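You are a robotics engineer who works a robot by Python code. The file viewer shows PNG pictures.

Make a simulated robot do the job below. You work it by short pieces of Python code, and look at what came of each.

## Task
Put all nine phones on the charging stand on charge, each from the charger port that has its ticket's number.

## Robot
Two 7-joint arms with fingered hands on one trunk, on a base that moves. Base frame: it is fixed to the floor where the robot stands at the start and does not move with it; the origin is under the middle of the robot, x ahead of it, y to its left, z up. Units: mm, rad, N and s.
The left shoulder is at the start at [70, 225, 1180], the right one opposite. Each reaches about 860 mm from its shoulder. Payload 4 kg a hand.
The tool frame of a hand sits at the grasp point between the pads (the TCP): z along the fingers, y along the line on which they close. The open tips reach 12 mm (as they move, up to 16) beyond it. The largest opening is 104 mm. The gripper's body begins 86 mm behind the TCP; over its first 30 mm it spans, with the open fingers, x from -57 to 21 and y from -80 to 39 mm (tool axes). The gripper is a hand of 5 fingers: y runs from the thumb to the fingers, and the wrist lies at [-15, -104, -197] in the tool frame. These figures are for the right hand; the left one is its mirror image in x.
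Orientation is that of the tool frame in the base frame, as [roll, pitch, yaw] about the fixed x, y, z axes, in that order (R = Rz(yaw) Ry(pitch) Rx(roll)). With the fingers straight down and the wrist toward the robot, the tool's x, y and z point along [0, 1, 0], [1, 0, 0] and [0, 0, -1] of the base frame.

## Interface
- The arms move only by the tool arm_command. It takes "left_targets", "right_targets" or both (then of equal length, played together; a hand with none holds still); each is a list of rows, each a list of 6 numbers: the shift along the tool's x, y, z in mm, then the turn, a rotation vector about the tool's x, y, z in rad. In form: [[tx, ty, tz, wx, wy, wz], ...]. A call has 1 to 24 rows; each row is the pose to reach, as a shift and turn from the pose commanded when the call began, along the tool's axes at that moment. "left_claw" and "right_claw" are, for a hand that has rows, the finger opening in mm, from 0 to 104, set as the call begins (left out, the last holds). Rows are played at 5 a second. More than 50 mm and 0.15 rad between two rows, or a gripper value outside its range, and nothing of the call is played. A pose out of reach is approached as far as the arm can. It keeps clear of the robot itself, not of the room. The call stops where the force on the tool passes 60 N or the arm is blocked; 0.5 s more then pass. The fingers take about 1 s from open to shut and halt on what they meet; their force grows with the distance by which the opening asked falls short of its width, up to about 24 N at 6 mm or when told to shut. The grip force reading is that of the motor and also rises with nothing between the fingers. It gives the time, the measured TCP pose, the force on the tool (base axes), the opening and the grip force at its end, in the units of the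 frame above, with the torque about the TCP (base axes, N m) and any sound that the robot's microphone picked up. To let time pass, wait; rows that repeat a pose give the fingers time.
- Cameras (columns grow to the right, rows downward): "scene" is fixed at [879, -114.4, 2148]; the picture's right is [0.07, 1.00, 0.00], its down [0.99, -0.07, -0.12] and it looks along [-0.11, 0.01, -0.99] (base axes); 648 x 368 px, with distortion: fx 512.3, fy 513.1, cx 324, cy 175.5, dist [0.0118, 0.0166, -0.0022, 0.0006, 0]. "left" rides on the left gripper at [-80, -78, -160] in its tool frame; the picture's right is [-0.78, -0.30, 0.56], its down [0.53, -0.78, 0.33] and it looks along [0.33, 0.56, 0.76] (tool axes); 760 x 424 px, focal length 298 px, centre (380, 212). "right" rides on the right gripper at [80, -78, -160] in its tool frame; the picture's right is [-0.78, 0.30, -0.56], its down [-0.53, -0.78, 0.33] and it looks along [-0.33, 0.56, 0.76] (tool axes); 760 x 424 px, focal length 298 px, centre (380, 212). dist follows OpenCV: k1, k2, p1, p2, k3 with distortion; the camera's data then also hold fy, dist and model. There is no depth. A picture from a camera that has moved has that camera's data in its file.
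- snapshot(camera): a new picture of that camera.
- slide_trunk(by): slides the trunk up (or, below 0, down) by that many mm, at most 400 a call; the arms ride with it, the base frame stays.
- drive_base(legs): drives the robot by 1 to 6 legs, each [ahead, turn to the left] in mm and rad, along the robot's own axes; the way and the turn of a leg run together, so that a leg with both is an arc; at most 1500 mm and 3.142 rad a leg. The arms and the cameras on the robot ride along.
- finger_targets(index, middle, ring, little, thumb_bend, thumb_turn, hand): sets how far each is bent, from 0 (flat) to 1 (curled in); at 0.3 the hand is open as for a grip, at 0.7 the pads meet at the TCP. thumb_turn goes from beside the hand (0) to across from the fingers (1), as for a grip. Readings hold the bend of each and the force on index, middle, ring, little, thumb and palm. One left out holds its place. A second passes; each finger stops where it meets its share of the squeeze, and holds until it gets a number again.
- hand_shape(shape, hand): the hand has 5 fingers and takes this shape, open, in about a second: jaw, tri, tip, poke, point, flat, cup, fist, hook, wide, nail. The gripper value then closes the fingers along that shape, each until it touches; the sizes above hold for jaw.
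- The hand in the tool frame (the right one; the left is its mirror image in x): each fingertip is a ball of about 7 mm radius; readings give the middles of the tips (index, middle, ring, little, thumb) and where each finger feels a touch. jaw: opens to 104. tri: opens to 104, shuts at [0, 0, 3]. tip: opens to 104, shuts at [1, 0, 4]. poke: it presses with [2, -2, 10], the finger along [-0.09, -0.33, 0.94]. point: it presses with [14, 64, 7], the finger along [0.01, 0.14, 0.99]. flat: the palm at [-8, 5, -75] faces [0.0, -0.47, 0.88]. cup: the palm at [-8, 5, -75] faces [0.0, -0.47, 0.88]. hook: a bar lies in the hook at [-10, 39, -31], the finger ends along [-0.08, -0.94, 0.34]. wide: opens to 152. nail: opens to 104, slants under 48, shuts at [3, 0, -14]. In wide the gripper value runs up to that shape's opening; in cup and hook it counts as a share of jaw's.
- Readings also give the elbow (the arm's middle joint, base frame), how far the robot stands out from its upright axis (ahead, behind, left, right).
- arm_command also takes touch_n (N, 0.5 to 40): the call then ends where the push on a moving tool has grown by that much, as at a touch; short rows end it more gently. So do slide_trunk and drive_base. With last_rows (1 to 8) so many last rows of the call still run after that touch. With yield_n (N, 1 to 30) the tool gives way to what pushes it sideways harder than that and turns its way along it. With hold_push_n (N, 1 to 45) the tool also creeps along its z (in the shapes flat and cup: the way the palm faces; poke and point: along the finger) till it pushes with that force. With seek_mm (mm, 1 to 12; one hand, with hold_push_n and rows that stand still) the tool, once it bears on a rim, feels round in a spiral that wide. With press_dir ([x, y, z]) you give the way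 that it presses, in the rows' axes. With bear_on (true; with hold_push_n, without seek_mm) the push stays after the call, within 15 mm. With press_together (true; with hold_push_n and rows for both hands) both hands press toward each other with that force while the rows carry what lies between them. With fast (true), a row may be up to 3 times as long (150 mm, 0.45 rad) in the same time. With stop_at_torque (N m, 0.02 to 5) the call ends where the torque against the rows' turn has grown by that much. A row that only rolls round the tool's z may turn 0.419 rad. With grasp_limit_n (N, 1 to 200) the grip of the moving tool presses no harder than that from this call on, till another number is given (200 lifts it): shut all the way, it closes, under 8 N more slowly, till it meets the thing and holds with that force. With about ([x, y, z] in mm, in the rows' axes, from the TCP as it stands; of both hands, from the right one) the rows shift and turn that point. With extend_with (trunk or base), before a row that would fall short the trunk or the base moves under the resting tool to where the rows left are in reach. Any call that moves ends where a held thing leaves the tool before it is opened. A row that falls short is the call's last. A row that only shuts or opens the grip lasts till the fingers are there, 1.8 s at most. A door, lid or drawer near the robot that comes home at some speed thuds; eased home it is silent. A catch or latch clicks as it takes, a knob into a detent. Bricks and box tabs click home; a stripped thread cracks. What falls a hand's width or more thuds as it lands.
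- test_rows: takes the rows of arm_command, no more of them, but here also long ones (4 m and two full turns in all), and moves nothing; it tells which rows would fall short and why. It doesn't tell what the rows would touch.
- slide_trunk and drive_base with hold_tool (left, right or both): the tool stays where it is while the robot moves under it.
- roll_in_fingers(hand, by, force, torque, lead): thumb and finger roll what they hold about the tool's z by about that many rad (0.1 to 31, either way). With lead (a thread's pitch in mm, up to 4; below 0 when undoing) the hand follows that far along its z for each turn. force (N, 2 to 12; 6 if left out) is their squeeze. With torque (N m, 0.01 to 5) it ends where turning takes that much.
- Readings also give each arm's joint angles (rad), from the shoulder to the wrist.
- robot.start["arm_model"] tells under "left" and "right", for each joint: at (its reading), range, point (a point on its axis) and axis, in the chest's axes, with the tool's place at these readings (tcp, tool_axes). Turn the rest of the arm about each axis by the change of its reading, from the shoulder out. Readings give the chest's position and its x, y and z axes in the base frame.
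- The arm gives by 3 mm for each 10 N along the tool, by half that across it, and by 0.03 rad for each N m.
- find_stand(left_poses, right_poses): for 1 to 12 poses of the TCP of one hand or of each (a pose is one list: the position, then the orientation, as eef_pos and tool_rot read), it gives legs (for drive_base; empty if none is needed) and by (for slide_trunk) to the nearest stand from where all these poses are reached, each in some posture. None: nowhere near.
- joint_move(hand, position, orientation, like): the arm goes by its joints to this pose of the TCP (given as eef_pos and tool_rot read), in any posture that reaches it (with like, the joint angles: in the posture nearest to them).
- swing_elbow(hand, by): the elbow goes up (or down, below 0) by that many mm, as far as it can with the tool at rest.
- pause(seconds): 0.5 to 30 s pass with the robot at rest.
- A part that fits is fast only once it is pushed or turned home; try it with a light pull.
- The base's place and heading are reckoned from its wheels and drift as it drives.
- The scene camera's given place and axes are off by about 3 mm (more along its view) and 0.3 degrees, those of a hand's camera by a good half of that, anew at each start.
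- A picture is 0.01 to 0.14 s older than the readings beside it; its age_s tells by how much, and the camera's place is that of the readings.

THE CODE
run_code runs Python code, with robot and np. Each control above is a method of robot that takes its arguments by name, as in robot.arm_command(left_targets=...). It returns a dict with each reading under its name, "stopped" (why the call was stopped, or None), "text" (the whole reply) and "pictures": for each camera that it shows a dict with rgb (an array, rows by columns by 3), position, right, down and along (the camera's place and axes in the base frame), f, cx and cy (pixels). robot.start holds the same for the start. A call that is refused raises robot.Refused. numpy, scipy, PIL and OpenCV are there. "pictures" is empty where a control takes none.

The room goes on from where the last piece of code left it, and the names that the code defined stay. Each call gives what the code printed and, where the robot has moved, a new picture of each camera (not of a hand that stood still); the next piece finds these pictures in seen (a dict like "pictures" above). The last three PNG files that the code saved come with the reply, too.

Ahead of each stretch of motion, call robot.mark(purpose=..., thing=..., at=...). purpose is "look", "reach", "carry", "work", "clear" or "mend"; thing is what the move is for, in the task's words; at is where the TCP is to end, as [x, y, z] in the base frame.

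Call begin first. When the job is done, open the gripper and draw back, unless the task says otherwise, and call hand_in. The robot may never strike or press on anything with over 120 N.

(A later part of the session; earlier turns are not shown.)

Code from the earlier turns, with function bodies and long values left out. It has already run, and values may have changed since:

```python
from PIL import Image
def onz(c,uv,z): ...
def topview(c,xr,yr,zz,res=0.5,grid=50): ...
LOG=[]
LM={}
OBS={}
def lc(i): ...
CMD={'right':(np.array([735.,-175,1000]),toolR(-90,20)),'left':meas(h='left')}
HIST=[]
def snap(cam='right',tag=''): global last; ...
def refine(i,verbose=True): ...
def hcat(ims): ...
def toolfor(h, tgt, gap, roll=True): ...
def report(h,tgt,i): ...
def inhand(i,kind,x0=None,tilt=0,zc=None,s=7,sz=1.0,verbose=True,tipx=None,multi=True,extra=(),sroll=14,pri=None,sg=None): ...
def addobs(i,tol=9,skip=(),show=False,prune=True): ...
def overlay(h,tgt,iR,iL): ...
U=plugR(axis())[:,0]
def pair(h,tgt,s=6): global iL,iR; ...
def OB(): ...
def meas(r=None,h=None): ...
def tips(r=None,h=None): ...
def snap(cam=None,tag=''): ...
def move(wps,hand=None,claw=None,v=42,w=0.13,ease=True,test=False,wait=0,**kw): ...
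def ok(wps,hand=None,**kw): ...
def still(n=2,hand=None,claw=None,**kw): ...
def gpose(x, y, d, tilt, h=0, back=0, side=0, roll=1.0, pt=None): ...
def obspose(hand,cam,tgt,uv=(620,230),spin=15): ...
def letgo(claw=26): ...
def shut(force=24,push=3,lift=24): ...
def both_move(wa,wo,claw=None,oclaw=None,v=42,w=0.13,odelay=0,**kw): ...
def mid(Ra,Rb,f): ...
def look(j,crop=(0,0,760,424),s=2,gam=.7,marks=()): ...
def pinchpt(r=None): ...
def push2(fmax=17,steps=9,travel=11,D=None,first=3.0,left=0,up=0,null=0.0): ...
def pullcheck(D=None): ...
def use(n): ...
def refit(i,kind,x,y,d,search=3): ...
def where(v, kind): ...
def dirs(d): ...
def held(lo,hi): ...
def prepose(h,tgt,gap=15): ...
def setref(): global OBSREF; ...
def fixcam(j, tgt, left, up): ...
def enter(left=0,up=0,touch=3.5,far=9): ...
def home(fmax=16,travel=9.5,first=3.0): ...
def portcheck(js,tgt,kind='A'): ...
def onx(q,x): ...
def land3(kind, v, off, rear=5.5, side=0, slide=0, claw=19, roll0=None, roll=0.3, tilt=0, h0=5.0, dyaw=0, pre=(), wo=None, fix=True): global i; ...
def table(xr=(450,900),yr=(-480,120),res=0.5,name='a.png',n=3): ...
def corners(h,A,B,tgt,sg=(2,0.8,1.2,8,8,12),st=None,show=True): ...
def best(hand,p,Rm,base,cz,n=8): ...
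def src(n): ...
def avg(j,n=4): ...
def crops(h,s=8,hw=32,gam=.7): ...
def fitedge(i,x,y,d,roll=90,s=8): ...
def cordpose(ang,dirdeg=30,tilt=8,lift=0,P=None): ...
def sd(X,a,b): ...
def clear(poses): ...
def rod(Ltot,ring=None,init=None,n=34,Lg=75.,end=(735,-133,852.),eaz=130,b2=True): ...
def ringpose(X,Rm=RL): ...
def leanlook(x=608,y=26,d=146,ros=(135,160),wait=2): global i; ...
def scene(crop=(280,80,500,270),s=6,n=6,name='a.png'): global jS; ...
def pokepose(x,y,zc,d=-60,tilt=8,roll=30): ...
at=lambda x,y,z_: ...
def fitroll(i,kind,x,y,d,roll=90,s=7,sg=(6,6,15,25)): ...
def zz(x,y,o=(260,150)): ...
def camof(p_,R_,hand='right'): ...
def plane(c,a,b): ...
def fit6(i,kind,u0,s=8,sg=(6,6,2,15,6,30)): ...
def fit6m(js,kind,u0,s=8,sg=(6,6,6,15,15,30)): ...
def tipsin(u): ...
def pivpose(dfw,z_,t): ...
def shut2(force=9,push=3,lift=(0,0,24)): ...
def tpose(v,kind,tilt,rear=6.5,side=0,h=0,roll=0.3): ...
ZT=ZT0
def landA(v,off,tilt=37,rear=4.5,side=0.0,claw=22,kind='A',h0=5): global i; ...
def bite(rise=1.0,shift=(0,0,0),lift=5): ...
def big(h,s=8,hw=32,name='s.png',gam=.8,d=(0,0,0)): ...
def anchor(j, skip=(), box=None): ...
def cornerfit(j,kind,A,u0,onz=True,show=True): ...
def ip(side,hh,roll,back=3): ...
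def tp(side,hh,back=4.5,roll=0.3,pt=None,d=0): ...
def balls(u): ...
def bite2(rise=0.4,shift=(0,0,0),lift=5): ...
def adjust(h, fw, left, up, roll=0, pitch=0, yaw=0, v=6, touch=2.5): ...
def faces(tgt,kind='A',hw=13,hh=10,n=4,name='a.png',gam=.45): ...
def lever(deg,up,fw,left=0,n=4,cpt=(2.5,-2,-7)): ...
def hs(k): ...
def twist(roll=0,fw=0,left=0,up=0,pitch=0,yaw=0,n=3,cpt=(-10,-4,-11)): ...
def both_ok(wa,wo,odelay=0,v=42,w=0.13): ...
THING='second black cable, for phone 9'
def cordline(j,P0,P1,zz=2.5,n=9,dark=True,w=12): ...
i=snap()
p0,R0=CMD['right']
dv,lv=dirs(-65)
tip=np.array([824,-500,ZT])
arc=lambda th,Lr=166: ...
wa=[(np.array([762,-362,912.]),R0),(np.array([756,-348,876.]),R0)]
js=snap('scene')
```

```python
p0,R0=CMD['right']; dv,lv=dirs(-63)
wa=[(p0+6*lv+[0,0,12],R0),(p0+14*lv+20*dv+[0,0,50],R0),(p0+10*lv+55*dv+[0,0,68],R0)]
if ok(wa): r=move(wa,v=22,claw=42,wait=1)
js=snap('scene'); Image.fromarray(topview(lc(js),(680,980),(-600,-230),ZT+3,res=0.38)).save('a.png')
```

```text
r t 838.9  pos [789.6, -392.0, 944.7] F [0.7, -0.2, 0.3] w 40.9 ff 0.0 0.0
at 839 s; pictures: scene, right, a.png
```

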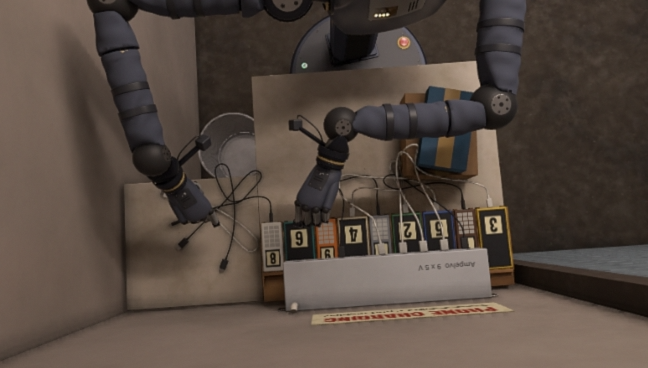

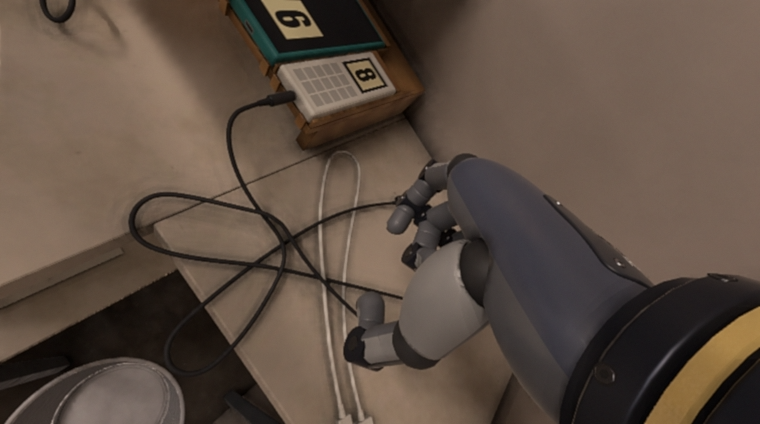

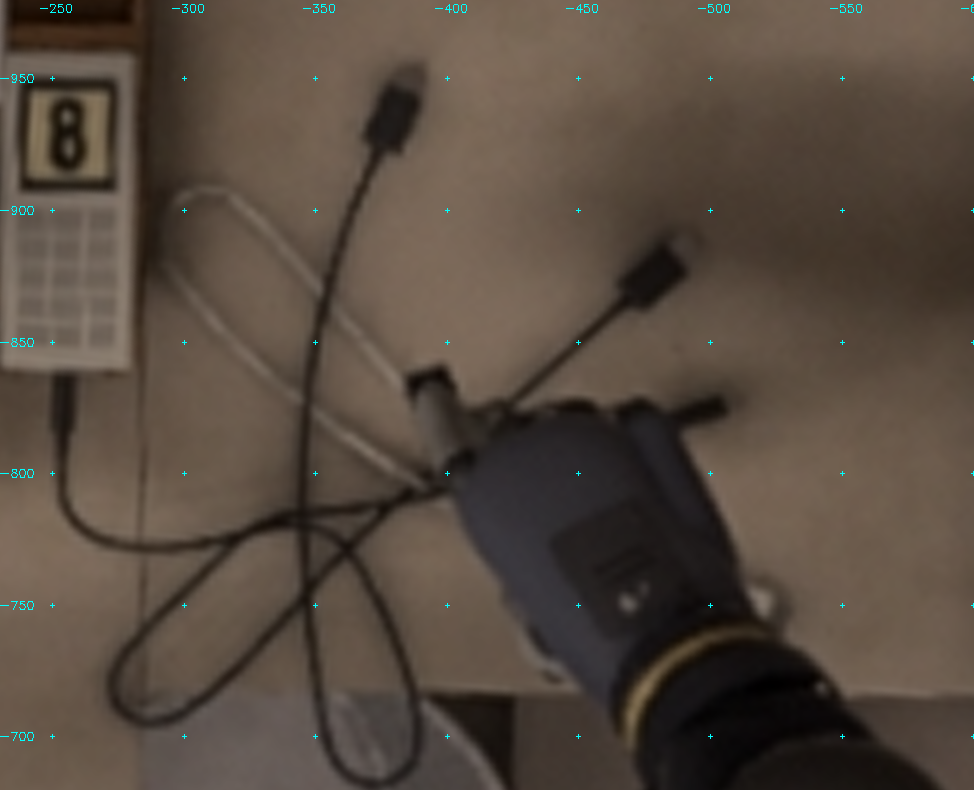

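```python
THING='barrel plug of the second black cable, for phone 9'; DEST=(LM['s9']+[-12,0,-12]).round(0).tolist()
pg,Rg=gpose(821,-493,-74,0,h=33,back=5); p0,R0=CMD['right']
wa=[((p0+pg)/2+[0,0,14],mid(R0,Rg,.6)),(pg,Rg)]
po,Ro=obspose('left',(660,LM['s9'][1]+72,1092),LM['s9']+[-14,0,0]); pl,Rl=CMD['left']; wo=[((pl+po)/2+[0,0,14],mid(Rl,Ro,.5)),(po,Ro)]
if both_ok(wa,wo):
    robot.mark(purpose='reach',thing=THING,at=(pg-[0,0,33]).round(0).tolist())
    r=both_move(wa,wo,claw=14); print(r['right_elbow'],r['left_elbow'])
    i=snap(); print(addobs(i)); refine(i,False); v,off,im=refit(i,'B',821,-493,-74,search=9); Image.fromarray(im).save('s.png')
    Image.fromarray(topview(lc(i),(720,900),(-560,-380),ZT+3,res=0.25)).save('a.png')
```

```text
every row is in reach min tcp gap 300
r t 840.5  pos [820.1, -490.3, 876.8] F [0.3, 0.2, -0.1] w 13.4 ff 0.0 0.1
l t 840.5  pos [841.8, -17.7, 1031.0] F [-0.4, -0.5, 0.0] w 16.4 ff 0.0 0.0
[437.6, -489.4, 1186.9] [640.4, 355.5, 1120.7]
[]
plug [ 822.15 -493.84  -72.39] off [-1.57  2.08  0.76]
at 841 s; pictures: scene, right, left, s.png, a.png
```

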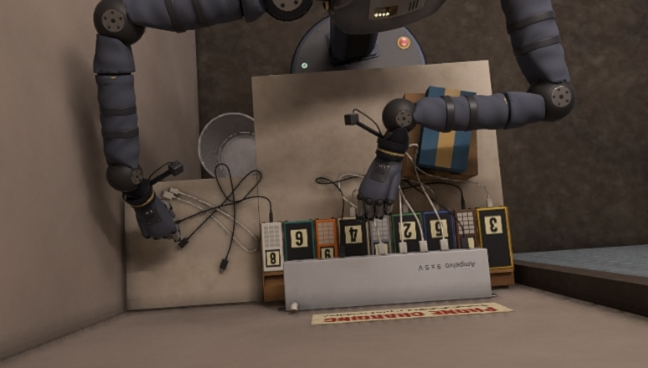

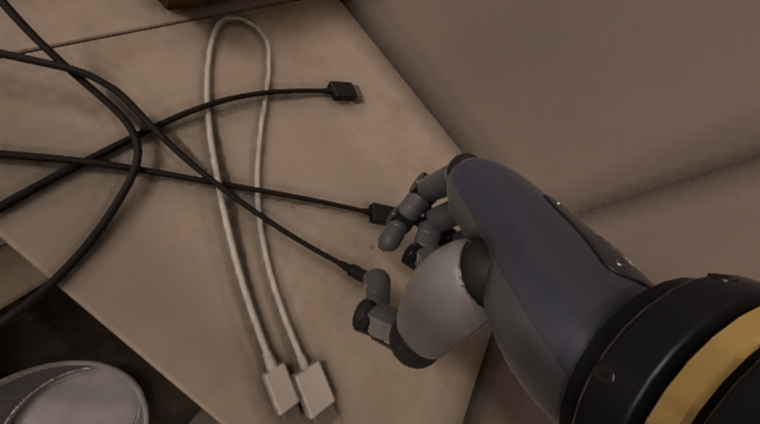

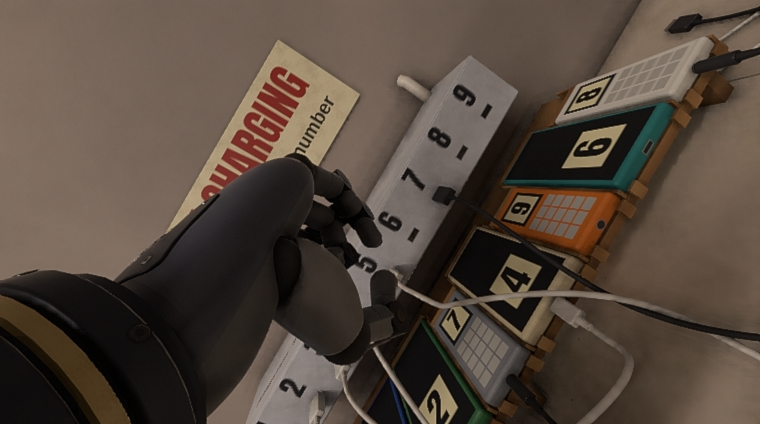

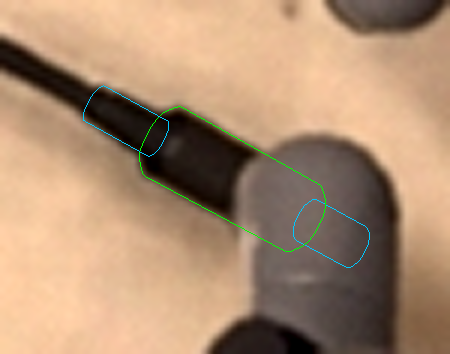

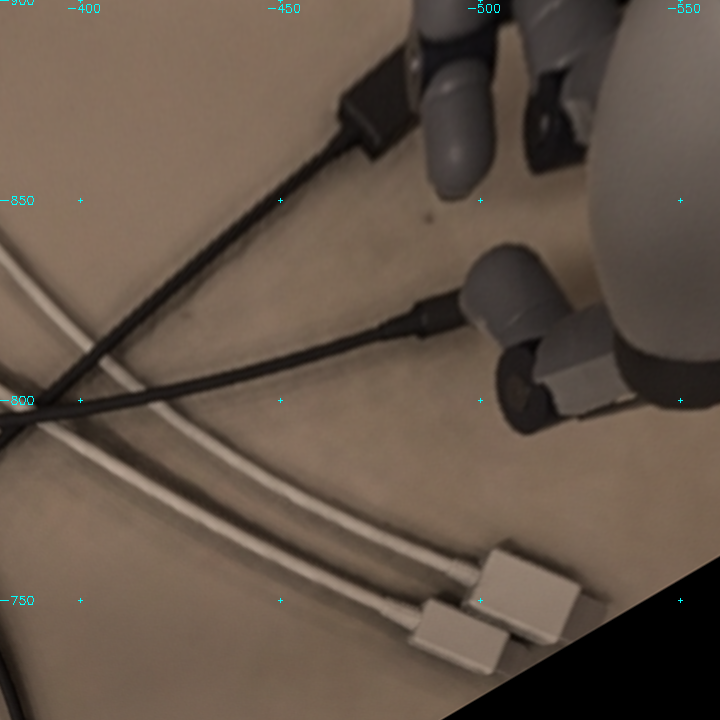

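```python
j=setref(); print([k[1] for k in OBS if k[0]==j])
res=land3('B',v,off,rear=5.5,side=-0.5,claw=14,h0=4.5); print(last['right_elbow'])
tgt=LM['s9'].copy(); iR=iL=j; faces(tgt,'B',name='f.png')
```

```text
pic 1216 ['p6', 'p8', 'p9', 's6', 't6', 't9'] shift [1.4 2.3 0.1] rot [-1.6 -0.  -2.1] rms 0.17
['p6', 'p8', 'p9', 's6', 't6', 't9']
r t 842.1  pos [822.0, -494.0, 847.4] F [0.6, 0.2, 0.2] w 13.5 ff 0.0 0.0
plug [ 820.7  -492.54  -72.48] off [-2.03  2.04 -2.6 ]
pads from rear, side, height [7.5 0.5 9.6]
r t 843.3 stopped in row 3 touch pos [822.5, -491.7, 842.7] F [0.5, -1.1, 2.0] w 14.2 ff 1.0 0.0
tips [  3.5  13.9 -13.7] [  2.8 -14.7 -14.6]
touch [(0, [6.3, 14.3, -7.3], [834, -481, 850])]
plug [ 821.32 -494.01  -72.37] off [-1.16  1.59 -0.28]
pads from rear, side, height [5.  1.  6.9]
hand dir -72.4
[451.6, -487.2, 1175.2]
at 843 s; pictures: scene, right, s.png, f.png
```

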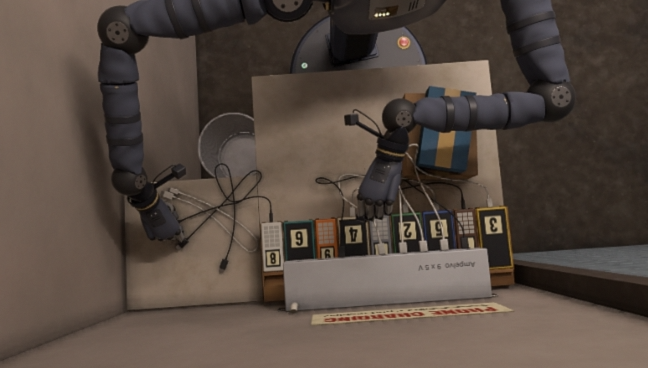

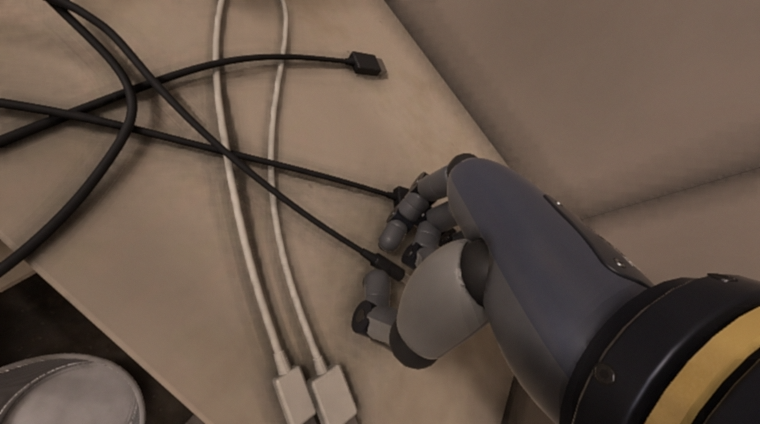

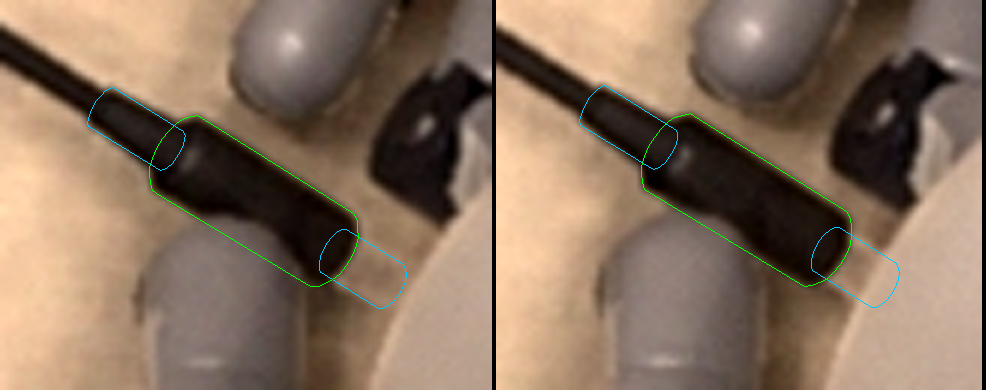

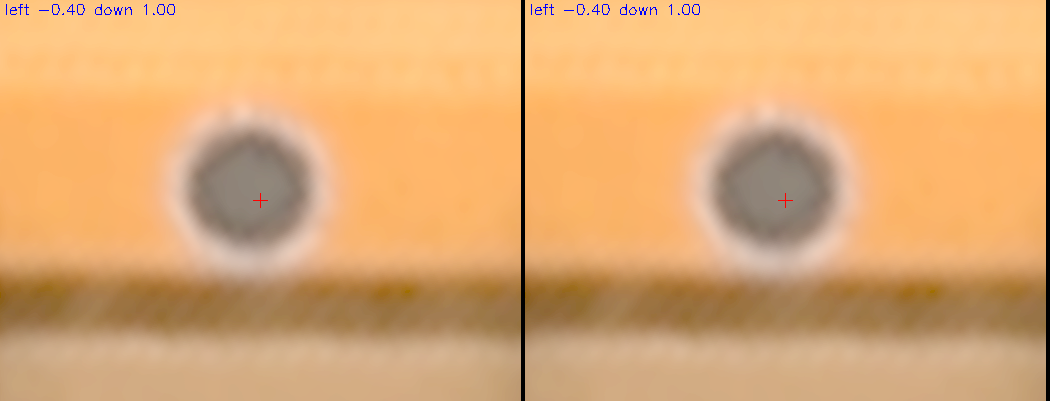

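```python
tgt=LM['s9']+np.array([0.3,0.4,0.3])
ic=shut(22); h=inhand(ic,'B',zc=4.0); Image.fromarray(h['im']).save('o.png')
# where the cords from ports 7 and 5 run, from the left and the scene camera
js=snap('scene'); avg(js,4); Image.fromarray(topview(lc(js),(660,960),(-330,30),ZT+3,res=0.38)).save('a.png')
```

```text
r t 844.1  pos [822.6, -491.4, 842.7] F [0.4, -0.8, 3.3] w 14.1 ff 2.6 0.0
r t 845.4  pos [822.2, -491.2, 842.3] F [0.3, -0.6, 1.5] w 6.0 ff 5.3 2.8
tips [  4.3   8.3 -14. ] [  1.2 -11.1 -15.7]
r t 846.3  pos [822.4, -490.8, 842.4] F [0.0, 1.1, 3.1] w 3.3 ff 22.3 18.5
tips [  4.2   6.9 -13.5] [  3.  -10.  -16.7]
r t 847.6  pos [822.7, -491.1, 866.2] F [0.1, 0.1, -0.1] w 3.0 ff 18.7 18.8
tips [  4.2   6.9 -13.5] [  3.  -10.  -16.7]
touch [(0, [2.5, 3.4, -12.1], [825, -488, 878]), (4, [3.2, -4.7, -12.6], [817, -489, 879])]
inhand 1221 [  0.14  -0.86 -11.53  10.63 -14.48  -0.  ] prior [  3.6   -1.15 -11.1 ] tip [-17.32   2.41  -6.94] cost 179
diff 0.8
at 848 s; pictures: scene, right, s.png, o.png, a.png
```

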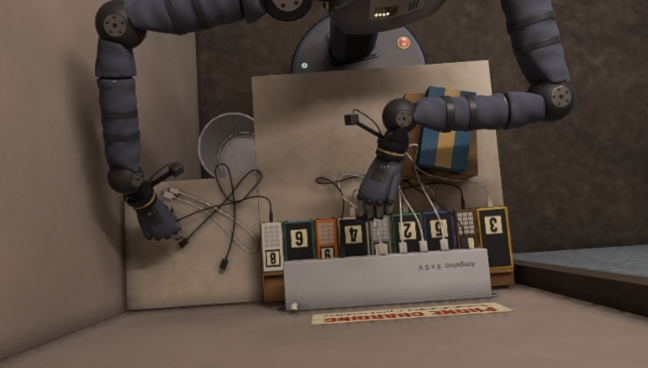

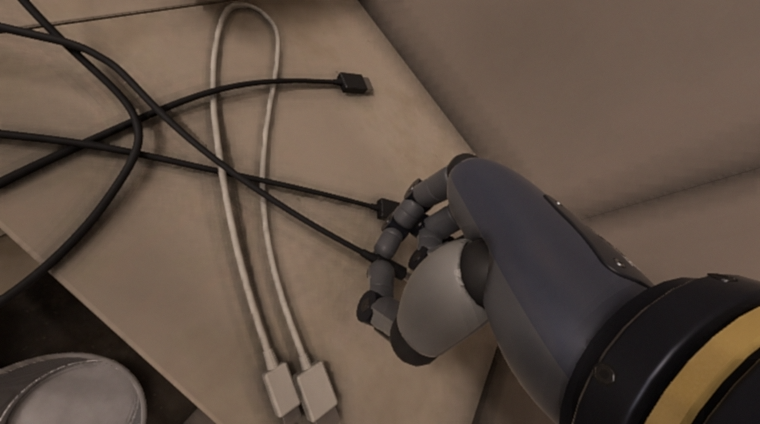

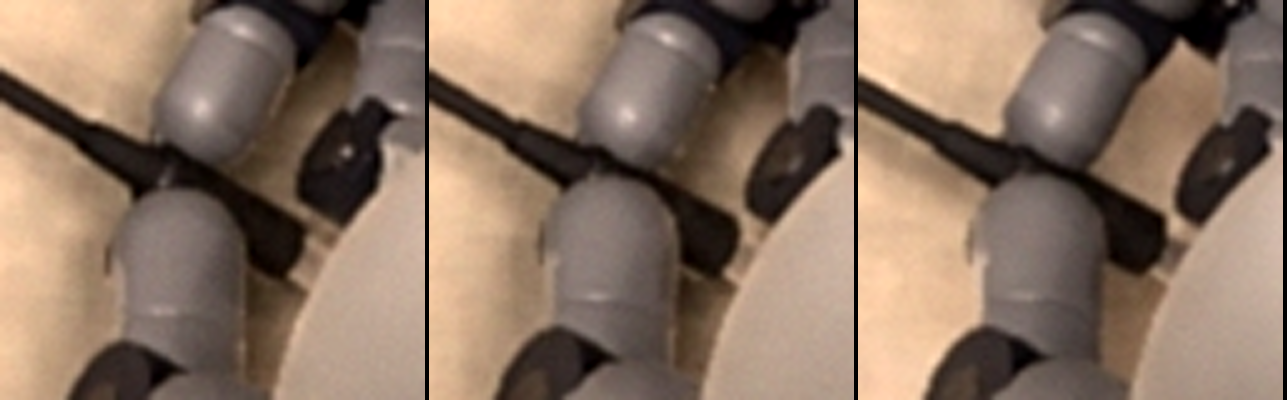

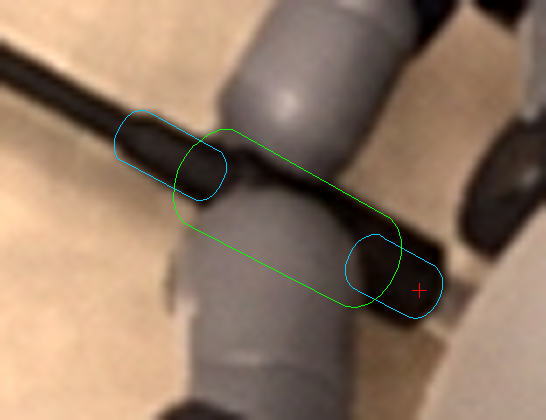

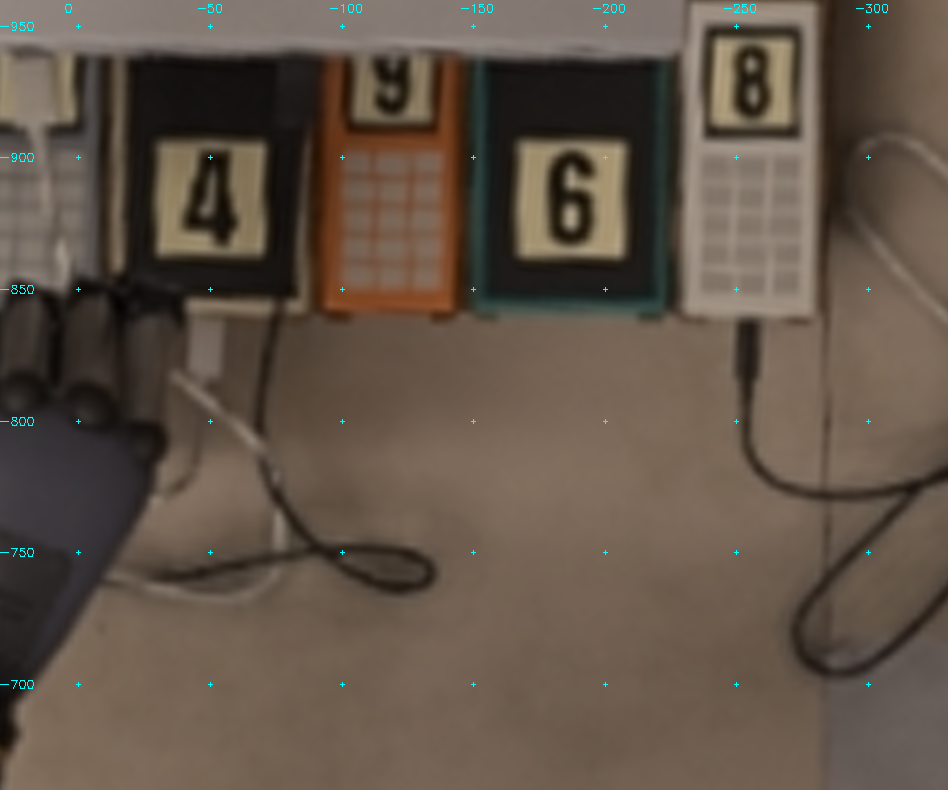

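```python
h=inhand(ic,'B',x0=[-3.2,-1.2,-11.5,1,2,0],zc=4.0,multi=False); Image.fromarray(h['im']).save('o.png')
p1,R1=toolfor(h,tgt,13); p0,R0=CMD['right']; print(p1)
wa=[((812,-465,925),mid(R0,R1,.12)),((795,-360,965),mid(R0,R1,.5)),((795,-230,960),mid(R0,R1,.9)),((798,-160,925),R1),(p1+[-5,-18,4],R1),(p1,R1)]
if abs(h['v'][3])<8 and abs(h['v'][4])<10 and ok(wa):
    r=move(wa,v=30); tips(); print(r['right_elbow'])
    iR=snap(); iL=snap(OB()); addobs(iR); refine(iR,False); anchor(iL); big(h,d=(3,0,0))
    h=inhand(iR,'B',x0=h['v'],zc=4.0,multi=False); report(h,tgt,iR); print(LOG[iL].get('anch'),[k[1] for k in OBS if k[0]==iR])
    Image.fromarray(overlay(h,tgt,iR,iL)).save('o.png')
```

```text
inhand 1221 [ -2.64  -1.3  -13.19   3.35   1.     0.  ] prior [  3.6   -1.15 -11.1 ] tip [-20.96  -0.23 -13.51] cost 95
[ 808.87 -116.2   893.85]
r t 851.2  pos [811.5, -115.9, 893.4] F [0.2, -0.4, 0.2] w 1.9 ff 19.8 20.4
tips [  4.2   6.9 -13.5] [  3.  -10.  -16.7]
[584.4, -422.8, 1105.6]
inhand 1226 [ -2.73  -1.15 -12.39   2.38   5.05   0.  ] prior [  3.6   -1.15 -11.1 ] tip [-20.99  -0.39 -14.01] cost 107
tip vs socket (in,left,up) [-10.8  -1.1  -0.2] roll,pitch-up,yaw [-0.2  4.2 -1.2]
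(11, array([ 0.2, -0.2,  0.1])) ['p6', 's6']
at 852 s; pictures: scene, right, s.png, o.png
```

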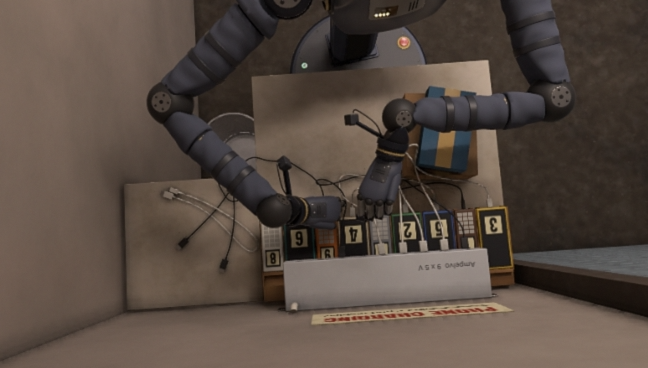

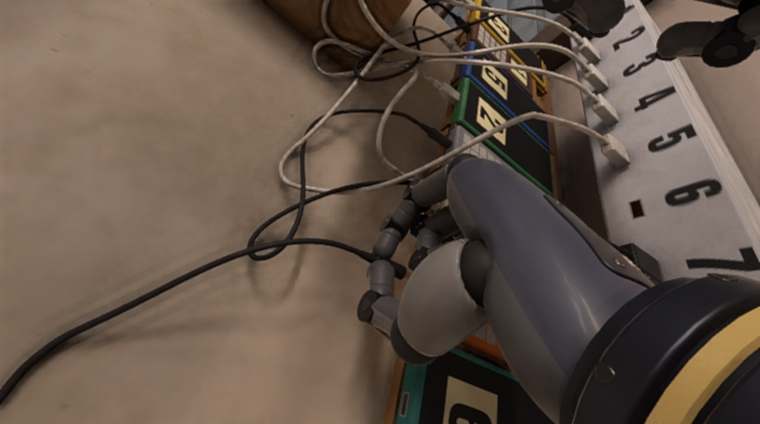

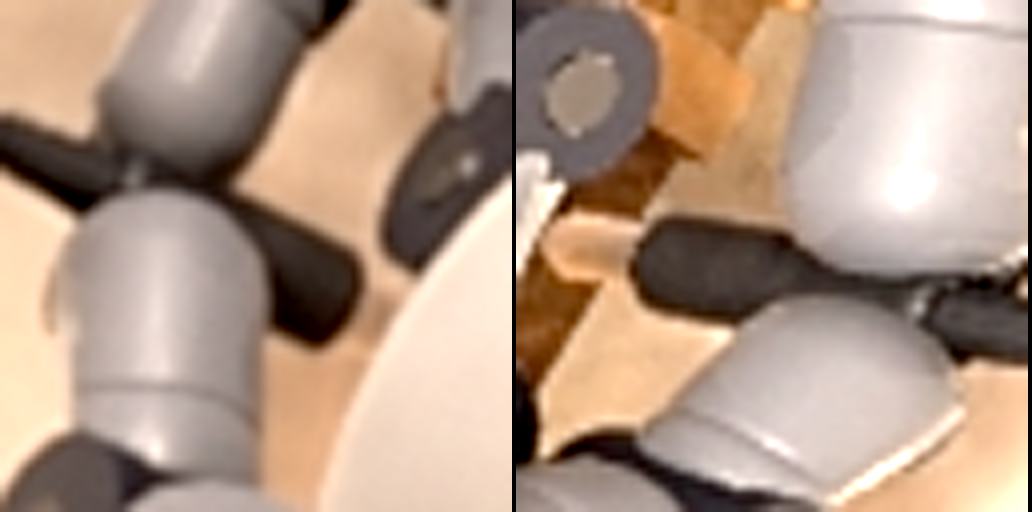

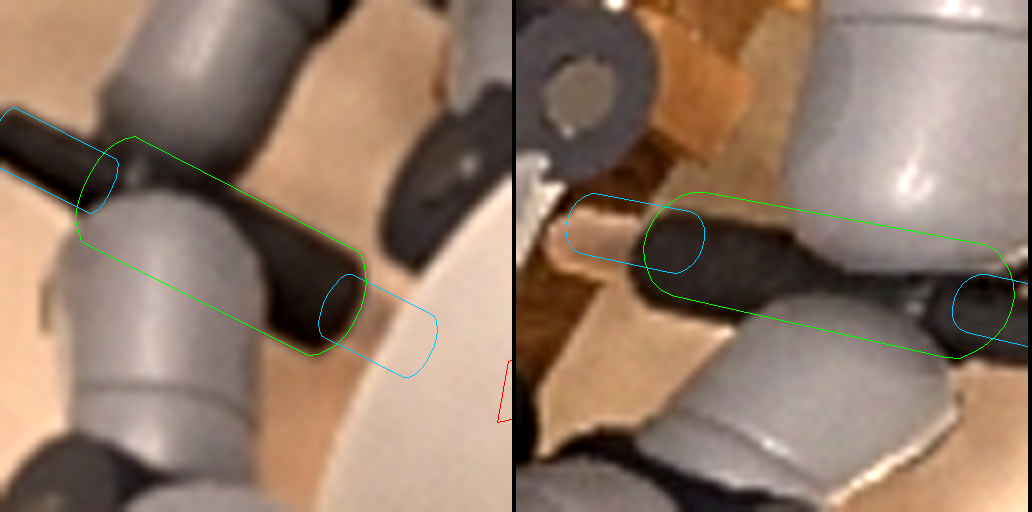

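```python
r=adjust(h,6.5,-0.5,0,pitch=-2.5); pair(h,tgt); faces(tgt,'B',name='f.png')
```

```text
r t 852.7  pos [815.9, -118.4, 894.5] F [0.6, 0.7, -0.1] w 0.8 ff 20.4 20.1
tips [  3.4   6.4 -13.1] [  1.9  -9.  -15.7]
tool [ 815.   -120.19  896.91] cmd [ 814.79 -116.73  894.79]
tip vs socket (in,left,up) [-6.3 -4.3  2.7] roll,pitch-up,yaw [ 0.   1.6 -1.4]
at 853 s; pictures: scene, right, s.png, f.png
```

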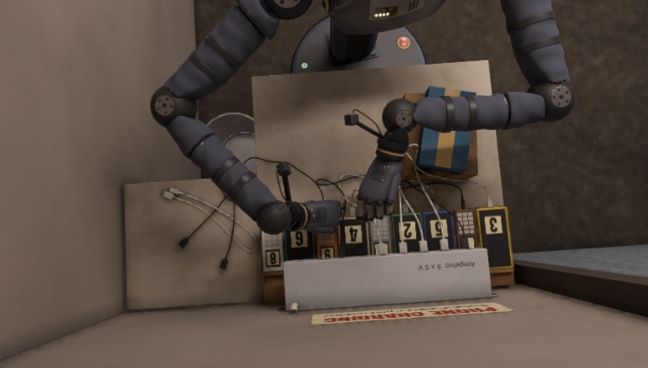

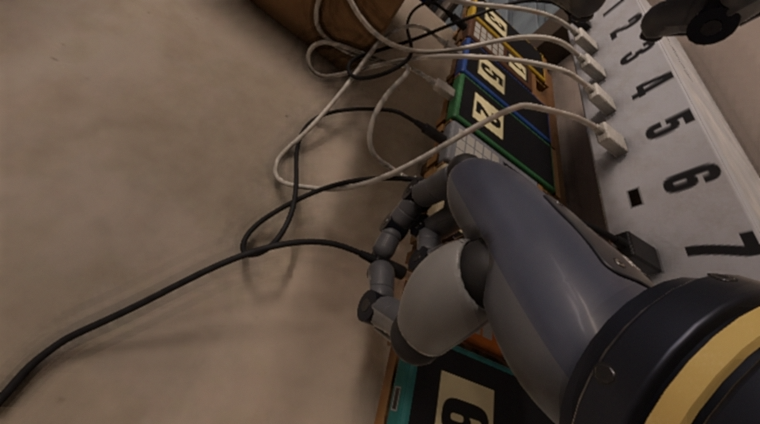

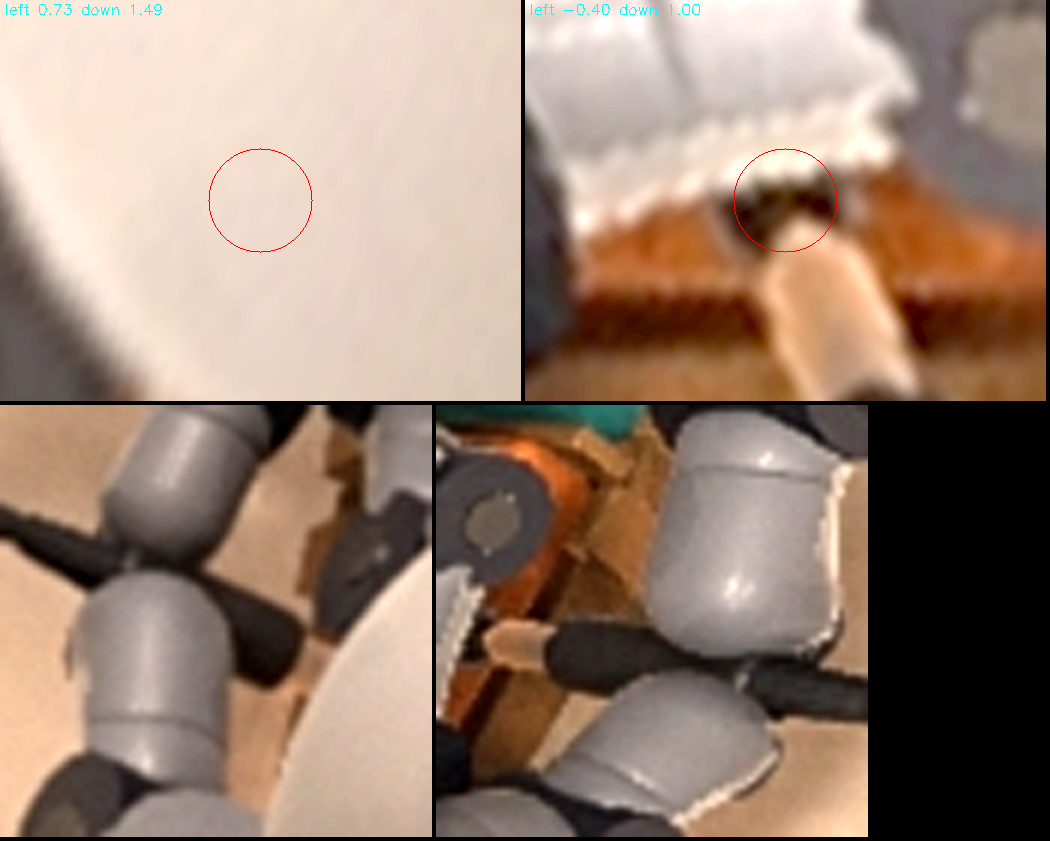

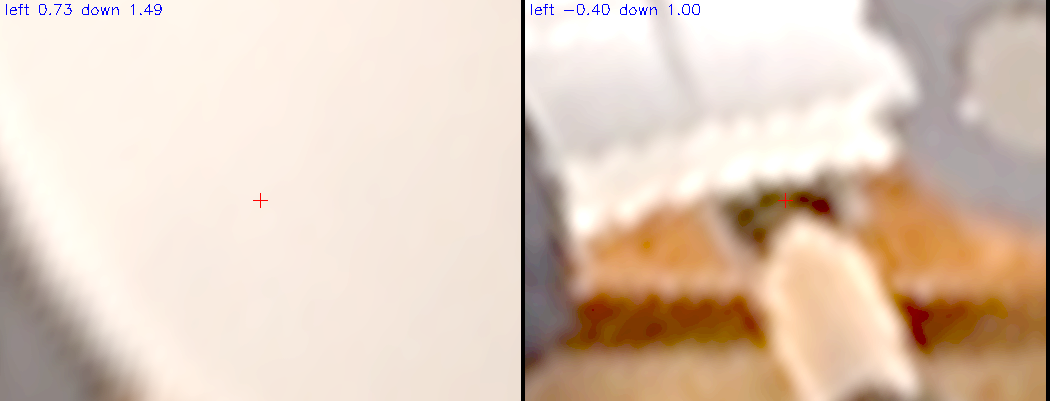

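```python
robot.mark(purpose='work',thing=THING,at=(meas()[0]+12*U).round(0).tolist())
r=enter(-0.1,-0.6,touch=3.5,far=11); pair(h,tgt)
```

```text
r t 855.0 stopped in row 9 touch pos [822.0, -117.0, 894.5] F [-0.3, -0.4, 0.4] w 0.8 ff 20.6 21.6
tips [  3.4   6.4 -13.1] [  2.9 -10.4 -15.8]
in 6.1
tool [ 821.32 -118.26  895.05] cmd [ 822.   -116.9   894.19]
tip vs socket (in,left,up) [-0.  -2.3  0.9] roll,pitch-up,yaw [ 0.1  1.8 -1.4]
at 855 s; pictures: scene, right, s.png
```

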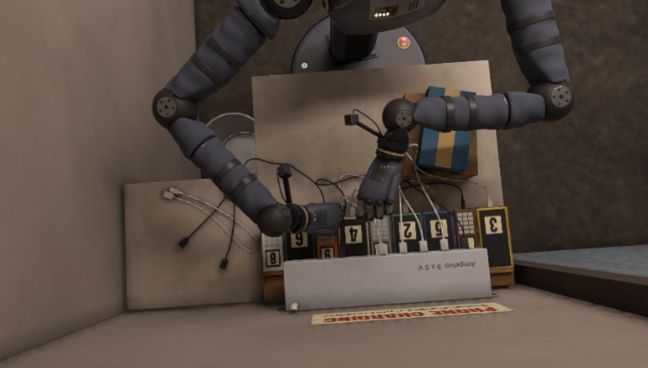

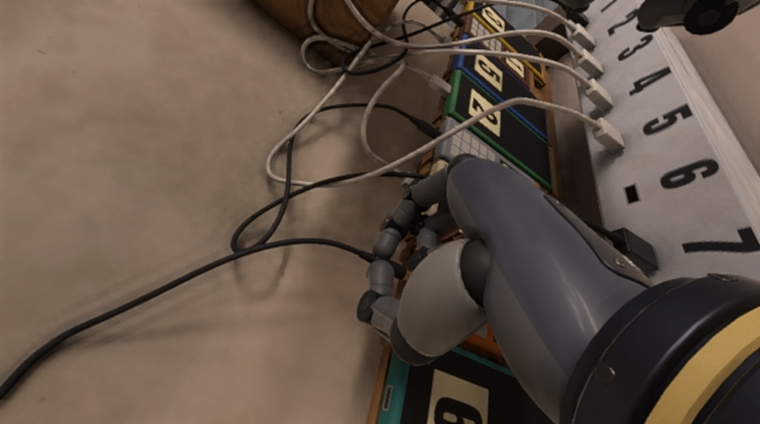

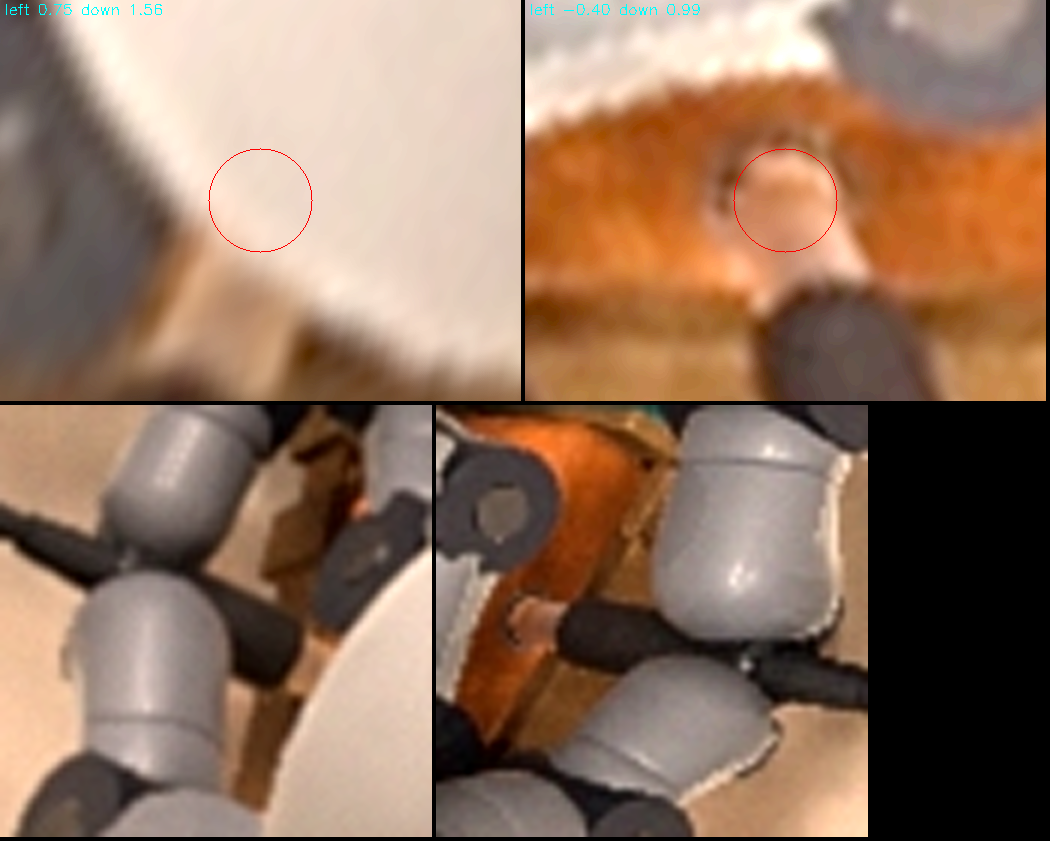

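```python
got=push2(fmax=14,steps=8,travel=11,null=0.3)
if got: r=pullcheck(); r=letgo(15); use('s9')
```

```text
r t 855.4  pos [823.3, -116.3, 893.7] F [-4.3, -0.2, 0.9] w 0.8 ff 20.8 21.6
r t 856.1  pos [824.7, -116.1, 894.7] F [-6.3, 0.0, -0.8] w 0.8 ff 20.8 21.3
r t 856.6  pos [825.5, -116.6, 893.8] F [-10.0, 0.5, 1.0] w 0.8 ff 20.5 21.6
r t 857.0  pos [826.2, -116.9, 894.4] F [-12.6, 0.3, 1.0] w 0.8 ff 20.6 21.4
r t 857.2  pos [826.5, -116.8, 894.4] F [-13.8, -0.4, 1.9] w 0.8 ff 20.4 21.9
r t 857.9  pos [830.2, -115.6, 895.7] F [-9.7, 0.8, 1.2] w 0.8 ff 21.2 20.9
['heard: snap'] in 8.2
travel 8.2
tips [  4.7   7.3 -12.5] [  4.  -10.  -15.9]
touch [(0, [3.9, 3.1, -11.8], [827, -112, 908]), (4, [4.5, -5.2, -12.2], [826, -121, 908])]
r t 858.7  pos [828.3, -116.9, 893.5] F [0.3, -0.3, 1.8] w 0.8 ff 21.8 21.6
r t 859.2  pos [826.8, -117.7, 894.7] F [2.9, 0.6, 1.6] w 0.7 ff 22.0 20.9
pull 2.9 []
r t 860.5  pos [824.8, -118.0, 894.7] F [-0.8, 0.2, -0.4] w 15.8 ff 0.0 0.1
at 860 s; pictures: scene, right, t.png
```

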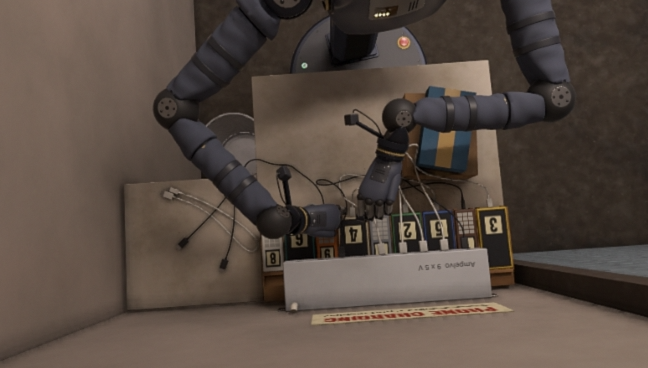

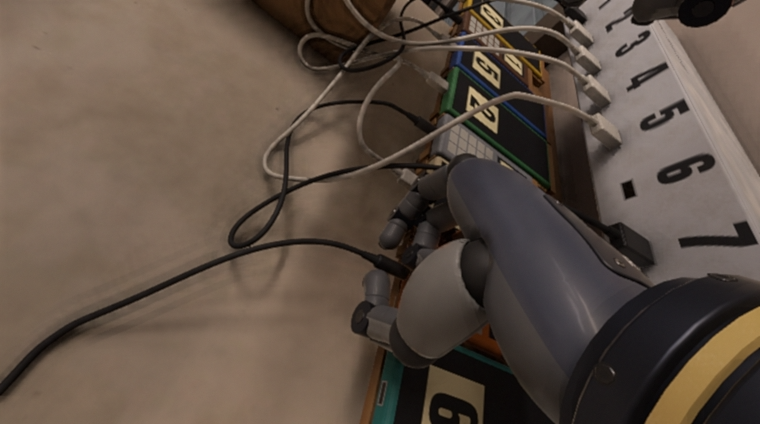

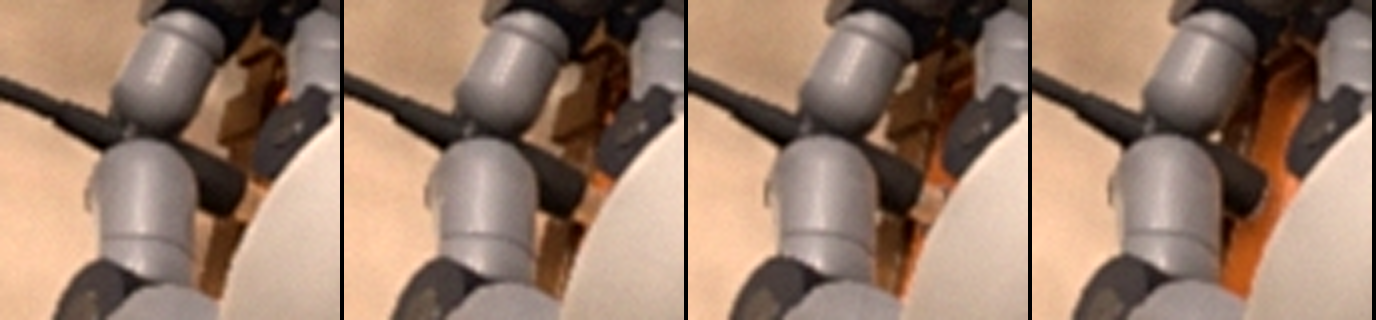

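```python
js=snap('scene'); avg(js,6); Image.fromarray(topview(lc(js),(640,980),(-570,-150),ZT+3,res=0.4)).save('a.png')
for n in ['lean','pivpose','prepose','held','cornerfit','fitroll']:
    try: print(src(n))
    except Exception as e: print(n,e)
for k in range(505,538):
    q=HIST[k]; Rm=meas(q,'right')[1]; print(k,q['time'],q['right_eef_pos'],'tilt',round(np.degrees(np.arcsin(-Rm[2,0]))),q['right_force'],q['right_width'],q['right_finger forces'][0])
```

```text
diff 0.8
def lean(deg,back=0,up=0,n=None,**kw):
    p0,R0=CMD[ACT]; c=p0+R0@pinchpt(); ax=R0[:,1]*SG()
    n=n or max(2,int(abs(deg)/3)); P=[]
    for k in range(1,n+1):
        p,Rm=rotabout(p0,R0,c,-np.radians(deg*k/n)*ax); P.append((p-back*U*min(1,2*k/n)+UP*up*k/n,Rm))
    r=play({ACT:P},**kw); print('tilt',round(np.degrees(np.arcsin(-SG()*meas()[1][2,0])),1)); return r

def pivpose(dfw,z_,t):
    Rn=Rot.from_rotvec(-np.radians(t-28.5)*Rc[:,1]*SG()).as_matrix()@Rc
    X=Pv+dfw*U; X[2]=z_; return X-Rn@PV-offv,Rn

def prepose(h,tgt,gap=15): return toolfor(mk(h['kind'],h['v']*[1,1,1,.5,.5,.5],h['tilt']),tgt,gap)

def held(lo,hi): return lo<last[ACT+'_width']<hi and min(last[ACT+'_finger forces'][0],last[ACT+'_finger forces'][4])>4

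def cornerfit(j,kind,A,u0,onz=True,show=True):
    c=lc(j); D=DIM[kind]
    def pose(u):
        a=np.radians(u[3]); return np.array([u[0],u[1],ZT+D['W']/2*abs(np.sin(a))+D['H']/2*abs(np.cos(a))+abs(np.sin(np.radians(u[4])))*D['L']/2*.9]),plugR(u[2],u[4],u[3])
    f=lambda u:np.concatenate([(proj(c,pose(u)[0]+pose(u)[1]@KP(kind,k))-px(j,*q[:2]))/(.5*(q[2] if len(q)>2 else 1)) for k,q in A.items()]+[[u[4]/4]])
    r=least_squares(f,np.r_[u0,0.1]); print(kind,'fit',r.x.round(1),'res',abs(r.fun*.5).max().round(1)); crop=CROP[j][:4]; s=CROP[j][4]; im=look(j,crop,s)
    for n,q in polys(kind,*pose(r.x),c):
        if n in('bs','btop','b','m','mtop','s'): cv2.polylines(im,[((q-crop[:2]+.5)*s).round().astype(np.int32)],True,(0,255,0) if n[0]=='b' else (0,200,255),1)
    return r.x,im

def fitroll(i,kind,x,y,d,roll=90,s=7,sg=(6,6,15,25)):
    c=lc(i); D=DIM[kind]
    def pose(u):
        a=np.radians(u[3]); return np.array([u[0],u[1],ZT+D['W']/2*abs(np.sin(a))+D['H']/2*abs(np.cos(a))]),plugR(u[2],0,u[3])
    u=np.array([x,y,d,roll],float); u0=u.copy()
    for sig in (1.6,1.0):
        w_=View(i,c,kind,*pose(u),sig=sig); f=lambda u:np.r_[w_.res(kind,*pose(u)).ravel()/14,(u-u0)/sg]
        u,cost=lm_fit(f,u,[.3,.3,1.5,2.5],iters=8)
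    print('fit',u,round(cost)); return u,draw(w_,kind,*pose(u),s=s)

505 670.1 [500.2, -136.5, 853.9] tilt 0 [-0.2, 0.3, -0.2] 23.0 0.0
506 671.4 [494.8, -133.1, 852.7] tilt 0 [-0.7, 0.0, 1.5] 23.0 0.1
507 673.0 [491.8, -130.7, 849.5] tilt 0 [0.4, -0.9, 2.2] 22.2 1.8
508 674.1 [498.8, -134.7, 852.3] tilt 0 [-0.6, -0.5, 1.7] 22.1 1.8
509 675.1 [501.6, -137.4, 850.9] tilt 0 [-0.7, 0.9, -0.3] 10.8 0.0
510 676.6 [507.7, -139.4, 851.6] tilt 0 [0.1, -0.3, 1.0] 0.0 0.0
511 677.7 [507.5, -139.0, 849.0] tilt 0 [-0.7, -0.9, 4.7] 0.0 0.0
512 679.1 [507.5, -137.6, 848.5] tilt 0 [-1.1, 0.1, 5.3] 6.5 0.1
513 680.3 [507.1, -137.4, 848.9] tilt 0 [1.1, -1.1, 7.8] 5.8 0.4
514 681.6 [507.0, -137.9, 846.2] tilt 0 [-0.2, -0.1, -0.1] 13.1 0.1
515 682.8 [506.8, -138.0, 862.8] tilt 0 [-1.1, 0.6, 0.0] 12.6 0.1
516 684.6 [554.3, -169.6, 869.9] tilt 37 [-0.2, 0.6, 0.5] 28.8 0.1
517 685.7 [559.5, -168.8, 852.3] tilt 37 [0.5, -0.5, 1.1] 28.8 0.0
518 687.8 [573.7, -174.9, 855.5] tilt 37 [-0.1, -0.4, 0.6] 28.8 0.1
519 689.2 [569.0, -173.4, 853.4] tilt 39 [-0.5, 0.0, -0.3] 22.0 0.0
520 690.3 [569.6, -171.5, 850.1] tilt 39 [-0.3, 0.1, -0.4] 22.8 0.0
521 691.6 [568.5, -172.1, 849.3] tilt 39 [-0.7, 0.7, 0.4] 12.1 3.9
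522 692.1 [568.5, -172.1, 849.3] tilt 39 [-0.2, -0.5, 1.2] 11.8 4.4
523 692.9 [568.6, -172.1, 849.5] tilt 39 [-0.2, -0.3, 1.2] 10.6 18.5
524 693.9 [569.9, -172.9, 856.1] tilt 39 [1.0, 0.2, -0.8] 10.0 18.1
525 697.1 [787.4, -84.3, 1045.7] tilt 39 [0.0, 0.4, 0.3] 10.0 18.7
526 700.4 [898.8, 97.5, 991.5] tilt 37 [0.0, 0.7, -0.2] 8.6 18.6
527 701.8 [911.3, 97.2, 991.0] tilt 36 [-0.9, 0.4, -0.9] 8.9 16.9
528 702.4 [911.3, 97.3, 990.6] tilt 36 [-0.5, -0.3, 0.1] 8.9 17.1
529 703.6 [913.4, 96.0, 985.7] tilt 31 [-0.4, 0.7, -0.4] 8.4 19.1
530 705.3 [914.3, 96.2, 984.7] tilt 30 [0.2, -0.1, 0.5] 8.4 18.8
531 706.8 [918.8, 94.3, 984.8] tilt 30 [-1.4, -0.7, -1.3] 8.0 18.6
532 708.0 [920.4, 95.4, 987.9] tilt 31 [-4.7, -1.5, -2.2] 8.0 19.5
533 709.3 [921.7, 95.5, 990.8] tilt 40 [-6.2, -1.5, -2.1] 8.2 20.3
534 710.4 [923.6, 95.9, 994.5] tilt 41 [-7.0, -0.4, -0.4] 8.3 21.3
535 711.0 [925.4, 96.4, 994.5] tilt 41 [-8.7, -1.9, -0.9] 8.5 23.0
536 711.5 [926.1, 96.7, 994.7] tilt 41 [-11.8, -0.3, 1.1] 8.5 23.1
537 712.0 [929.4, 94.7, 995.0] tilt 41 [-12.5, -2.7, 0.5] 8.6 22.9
at 860 s; pictures: a.png
```

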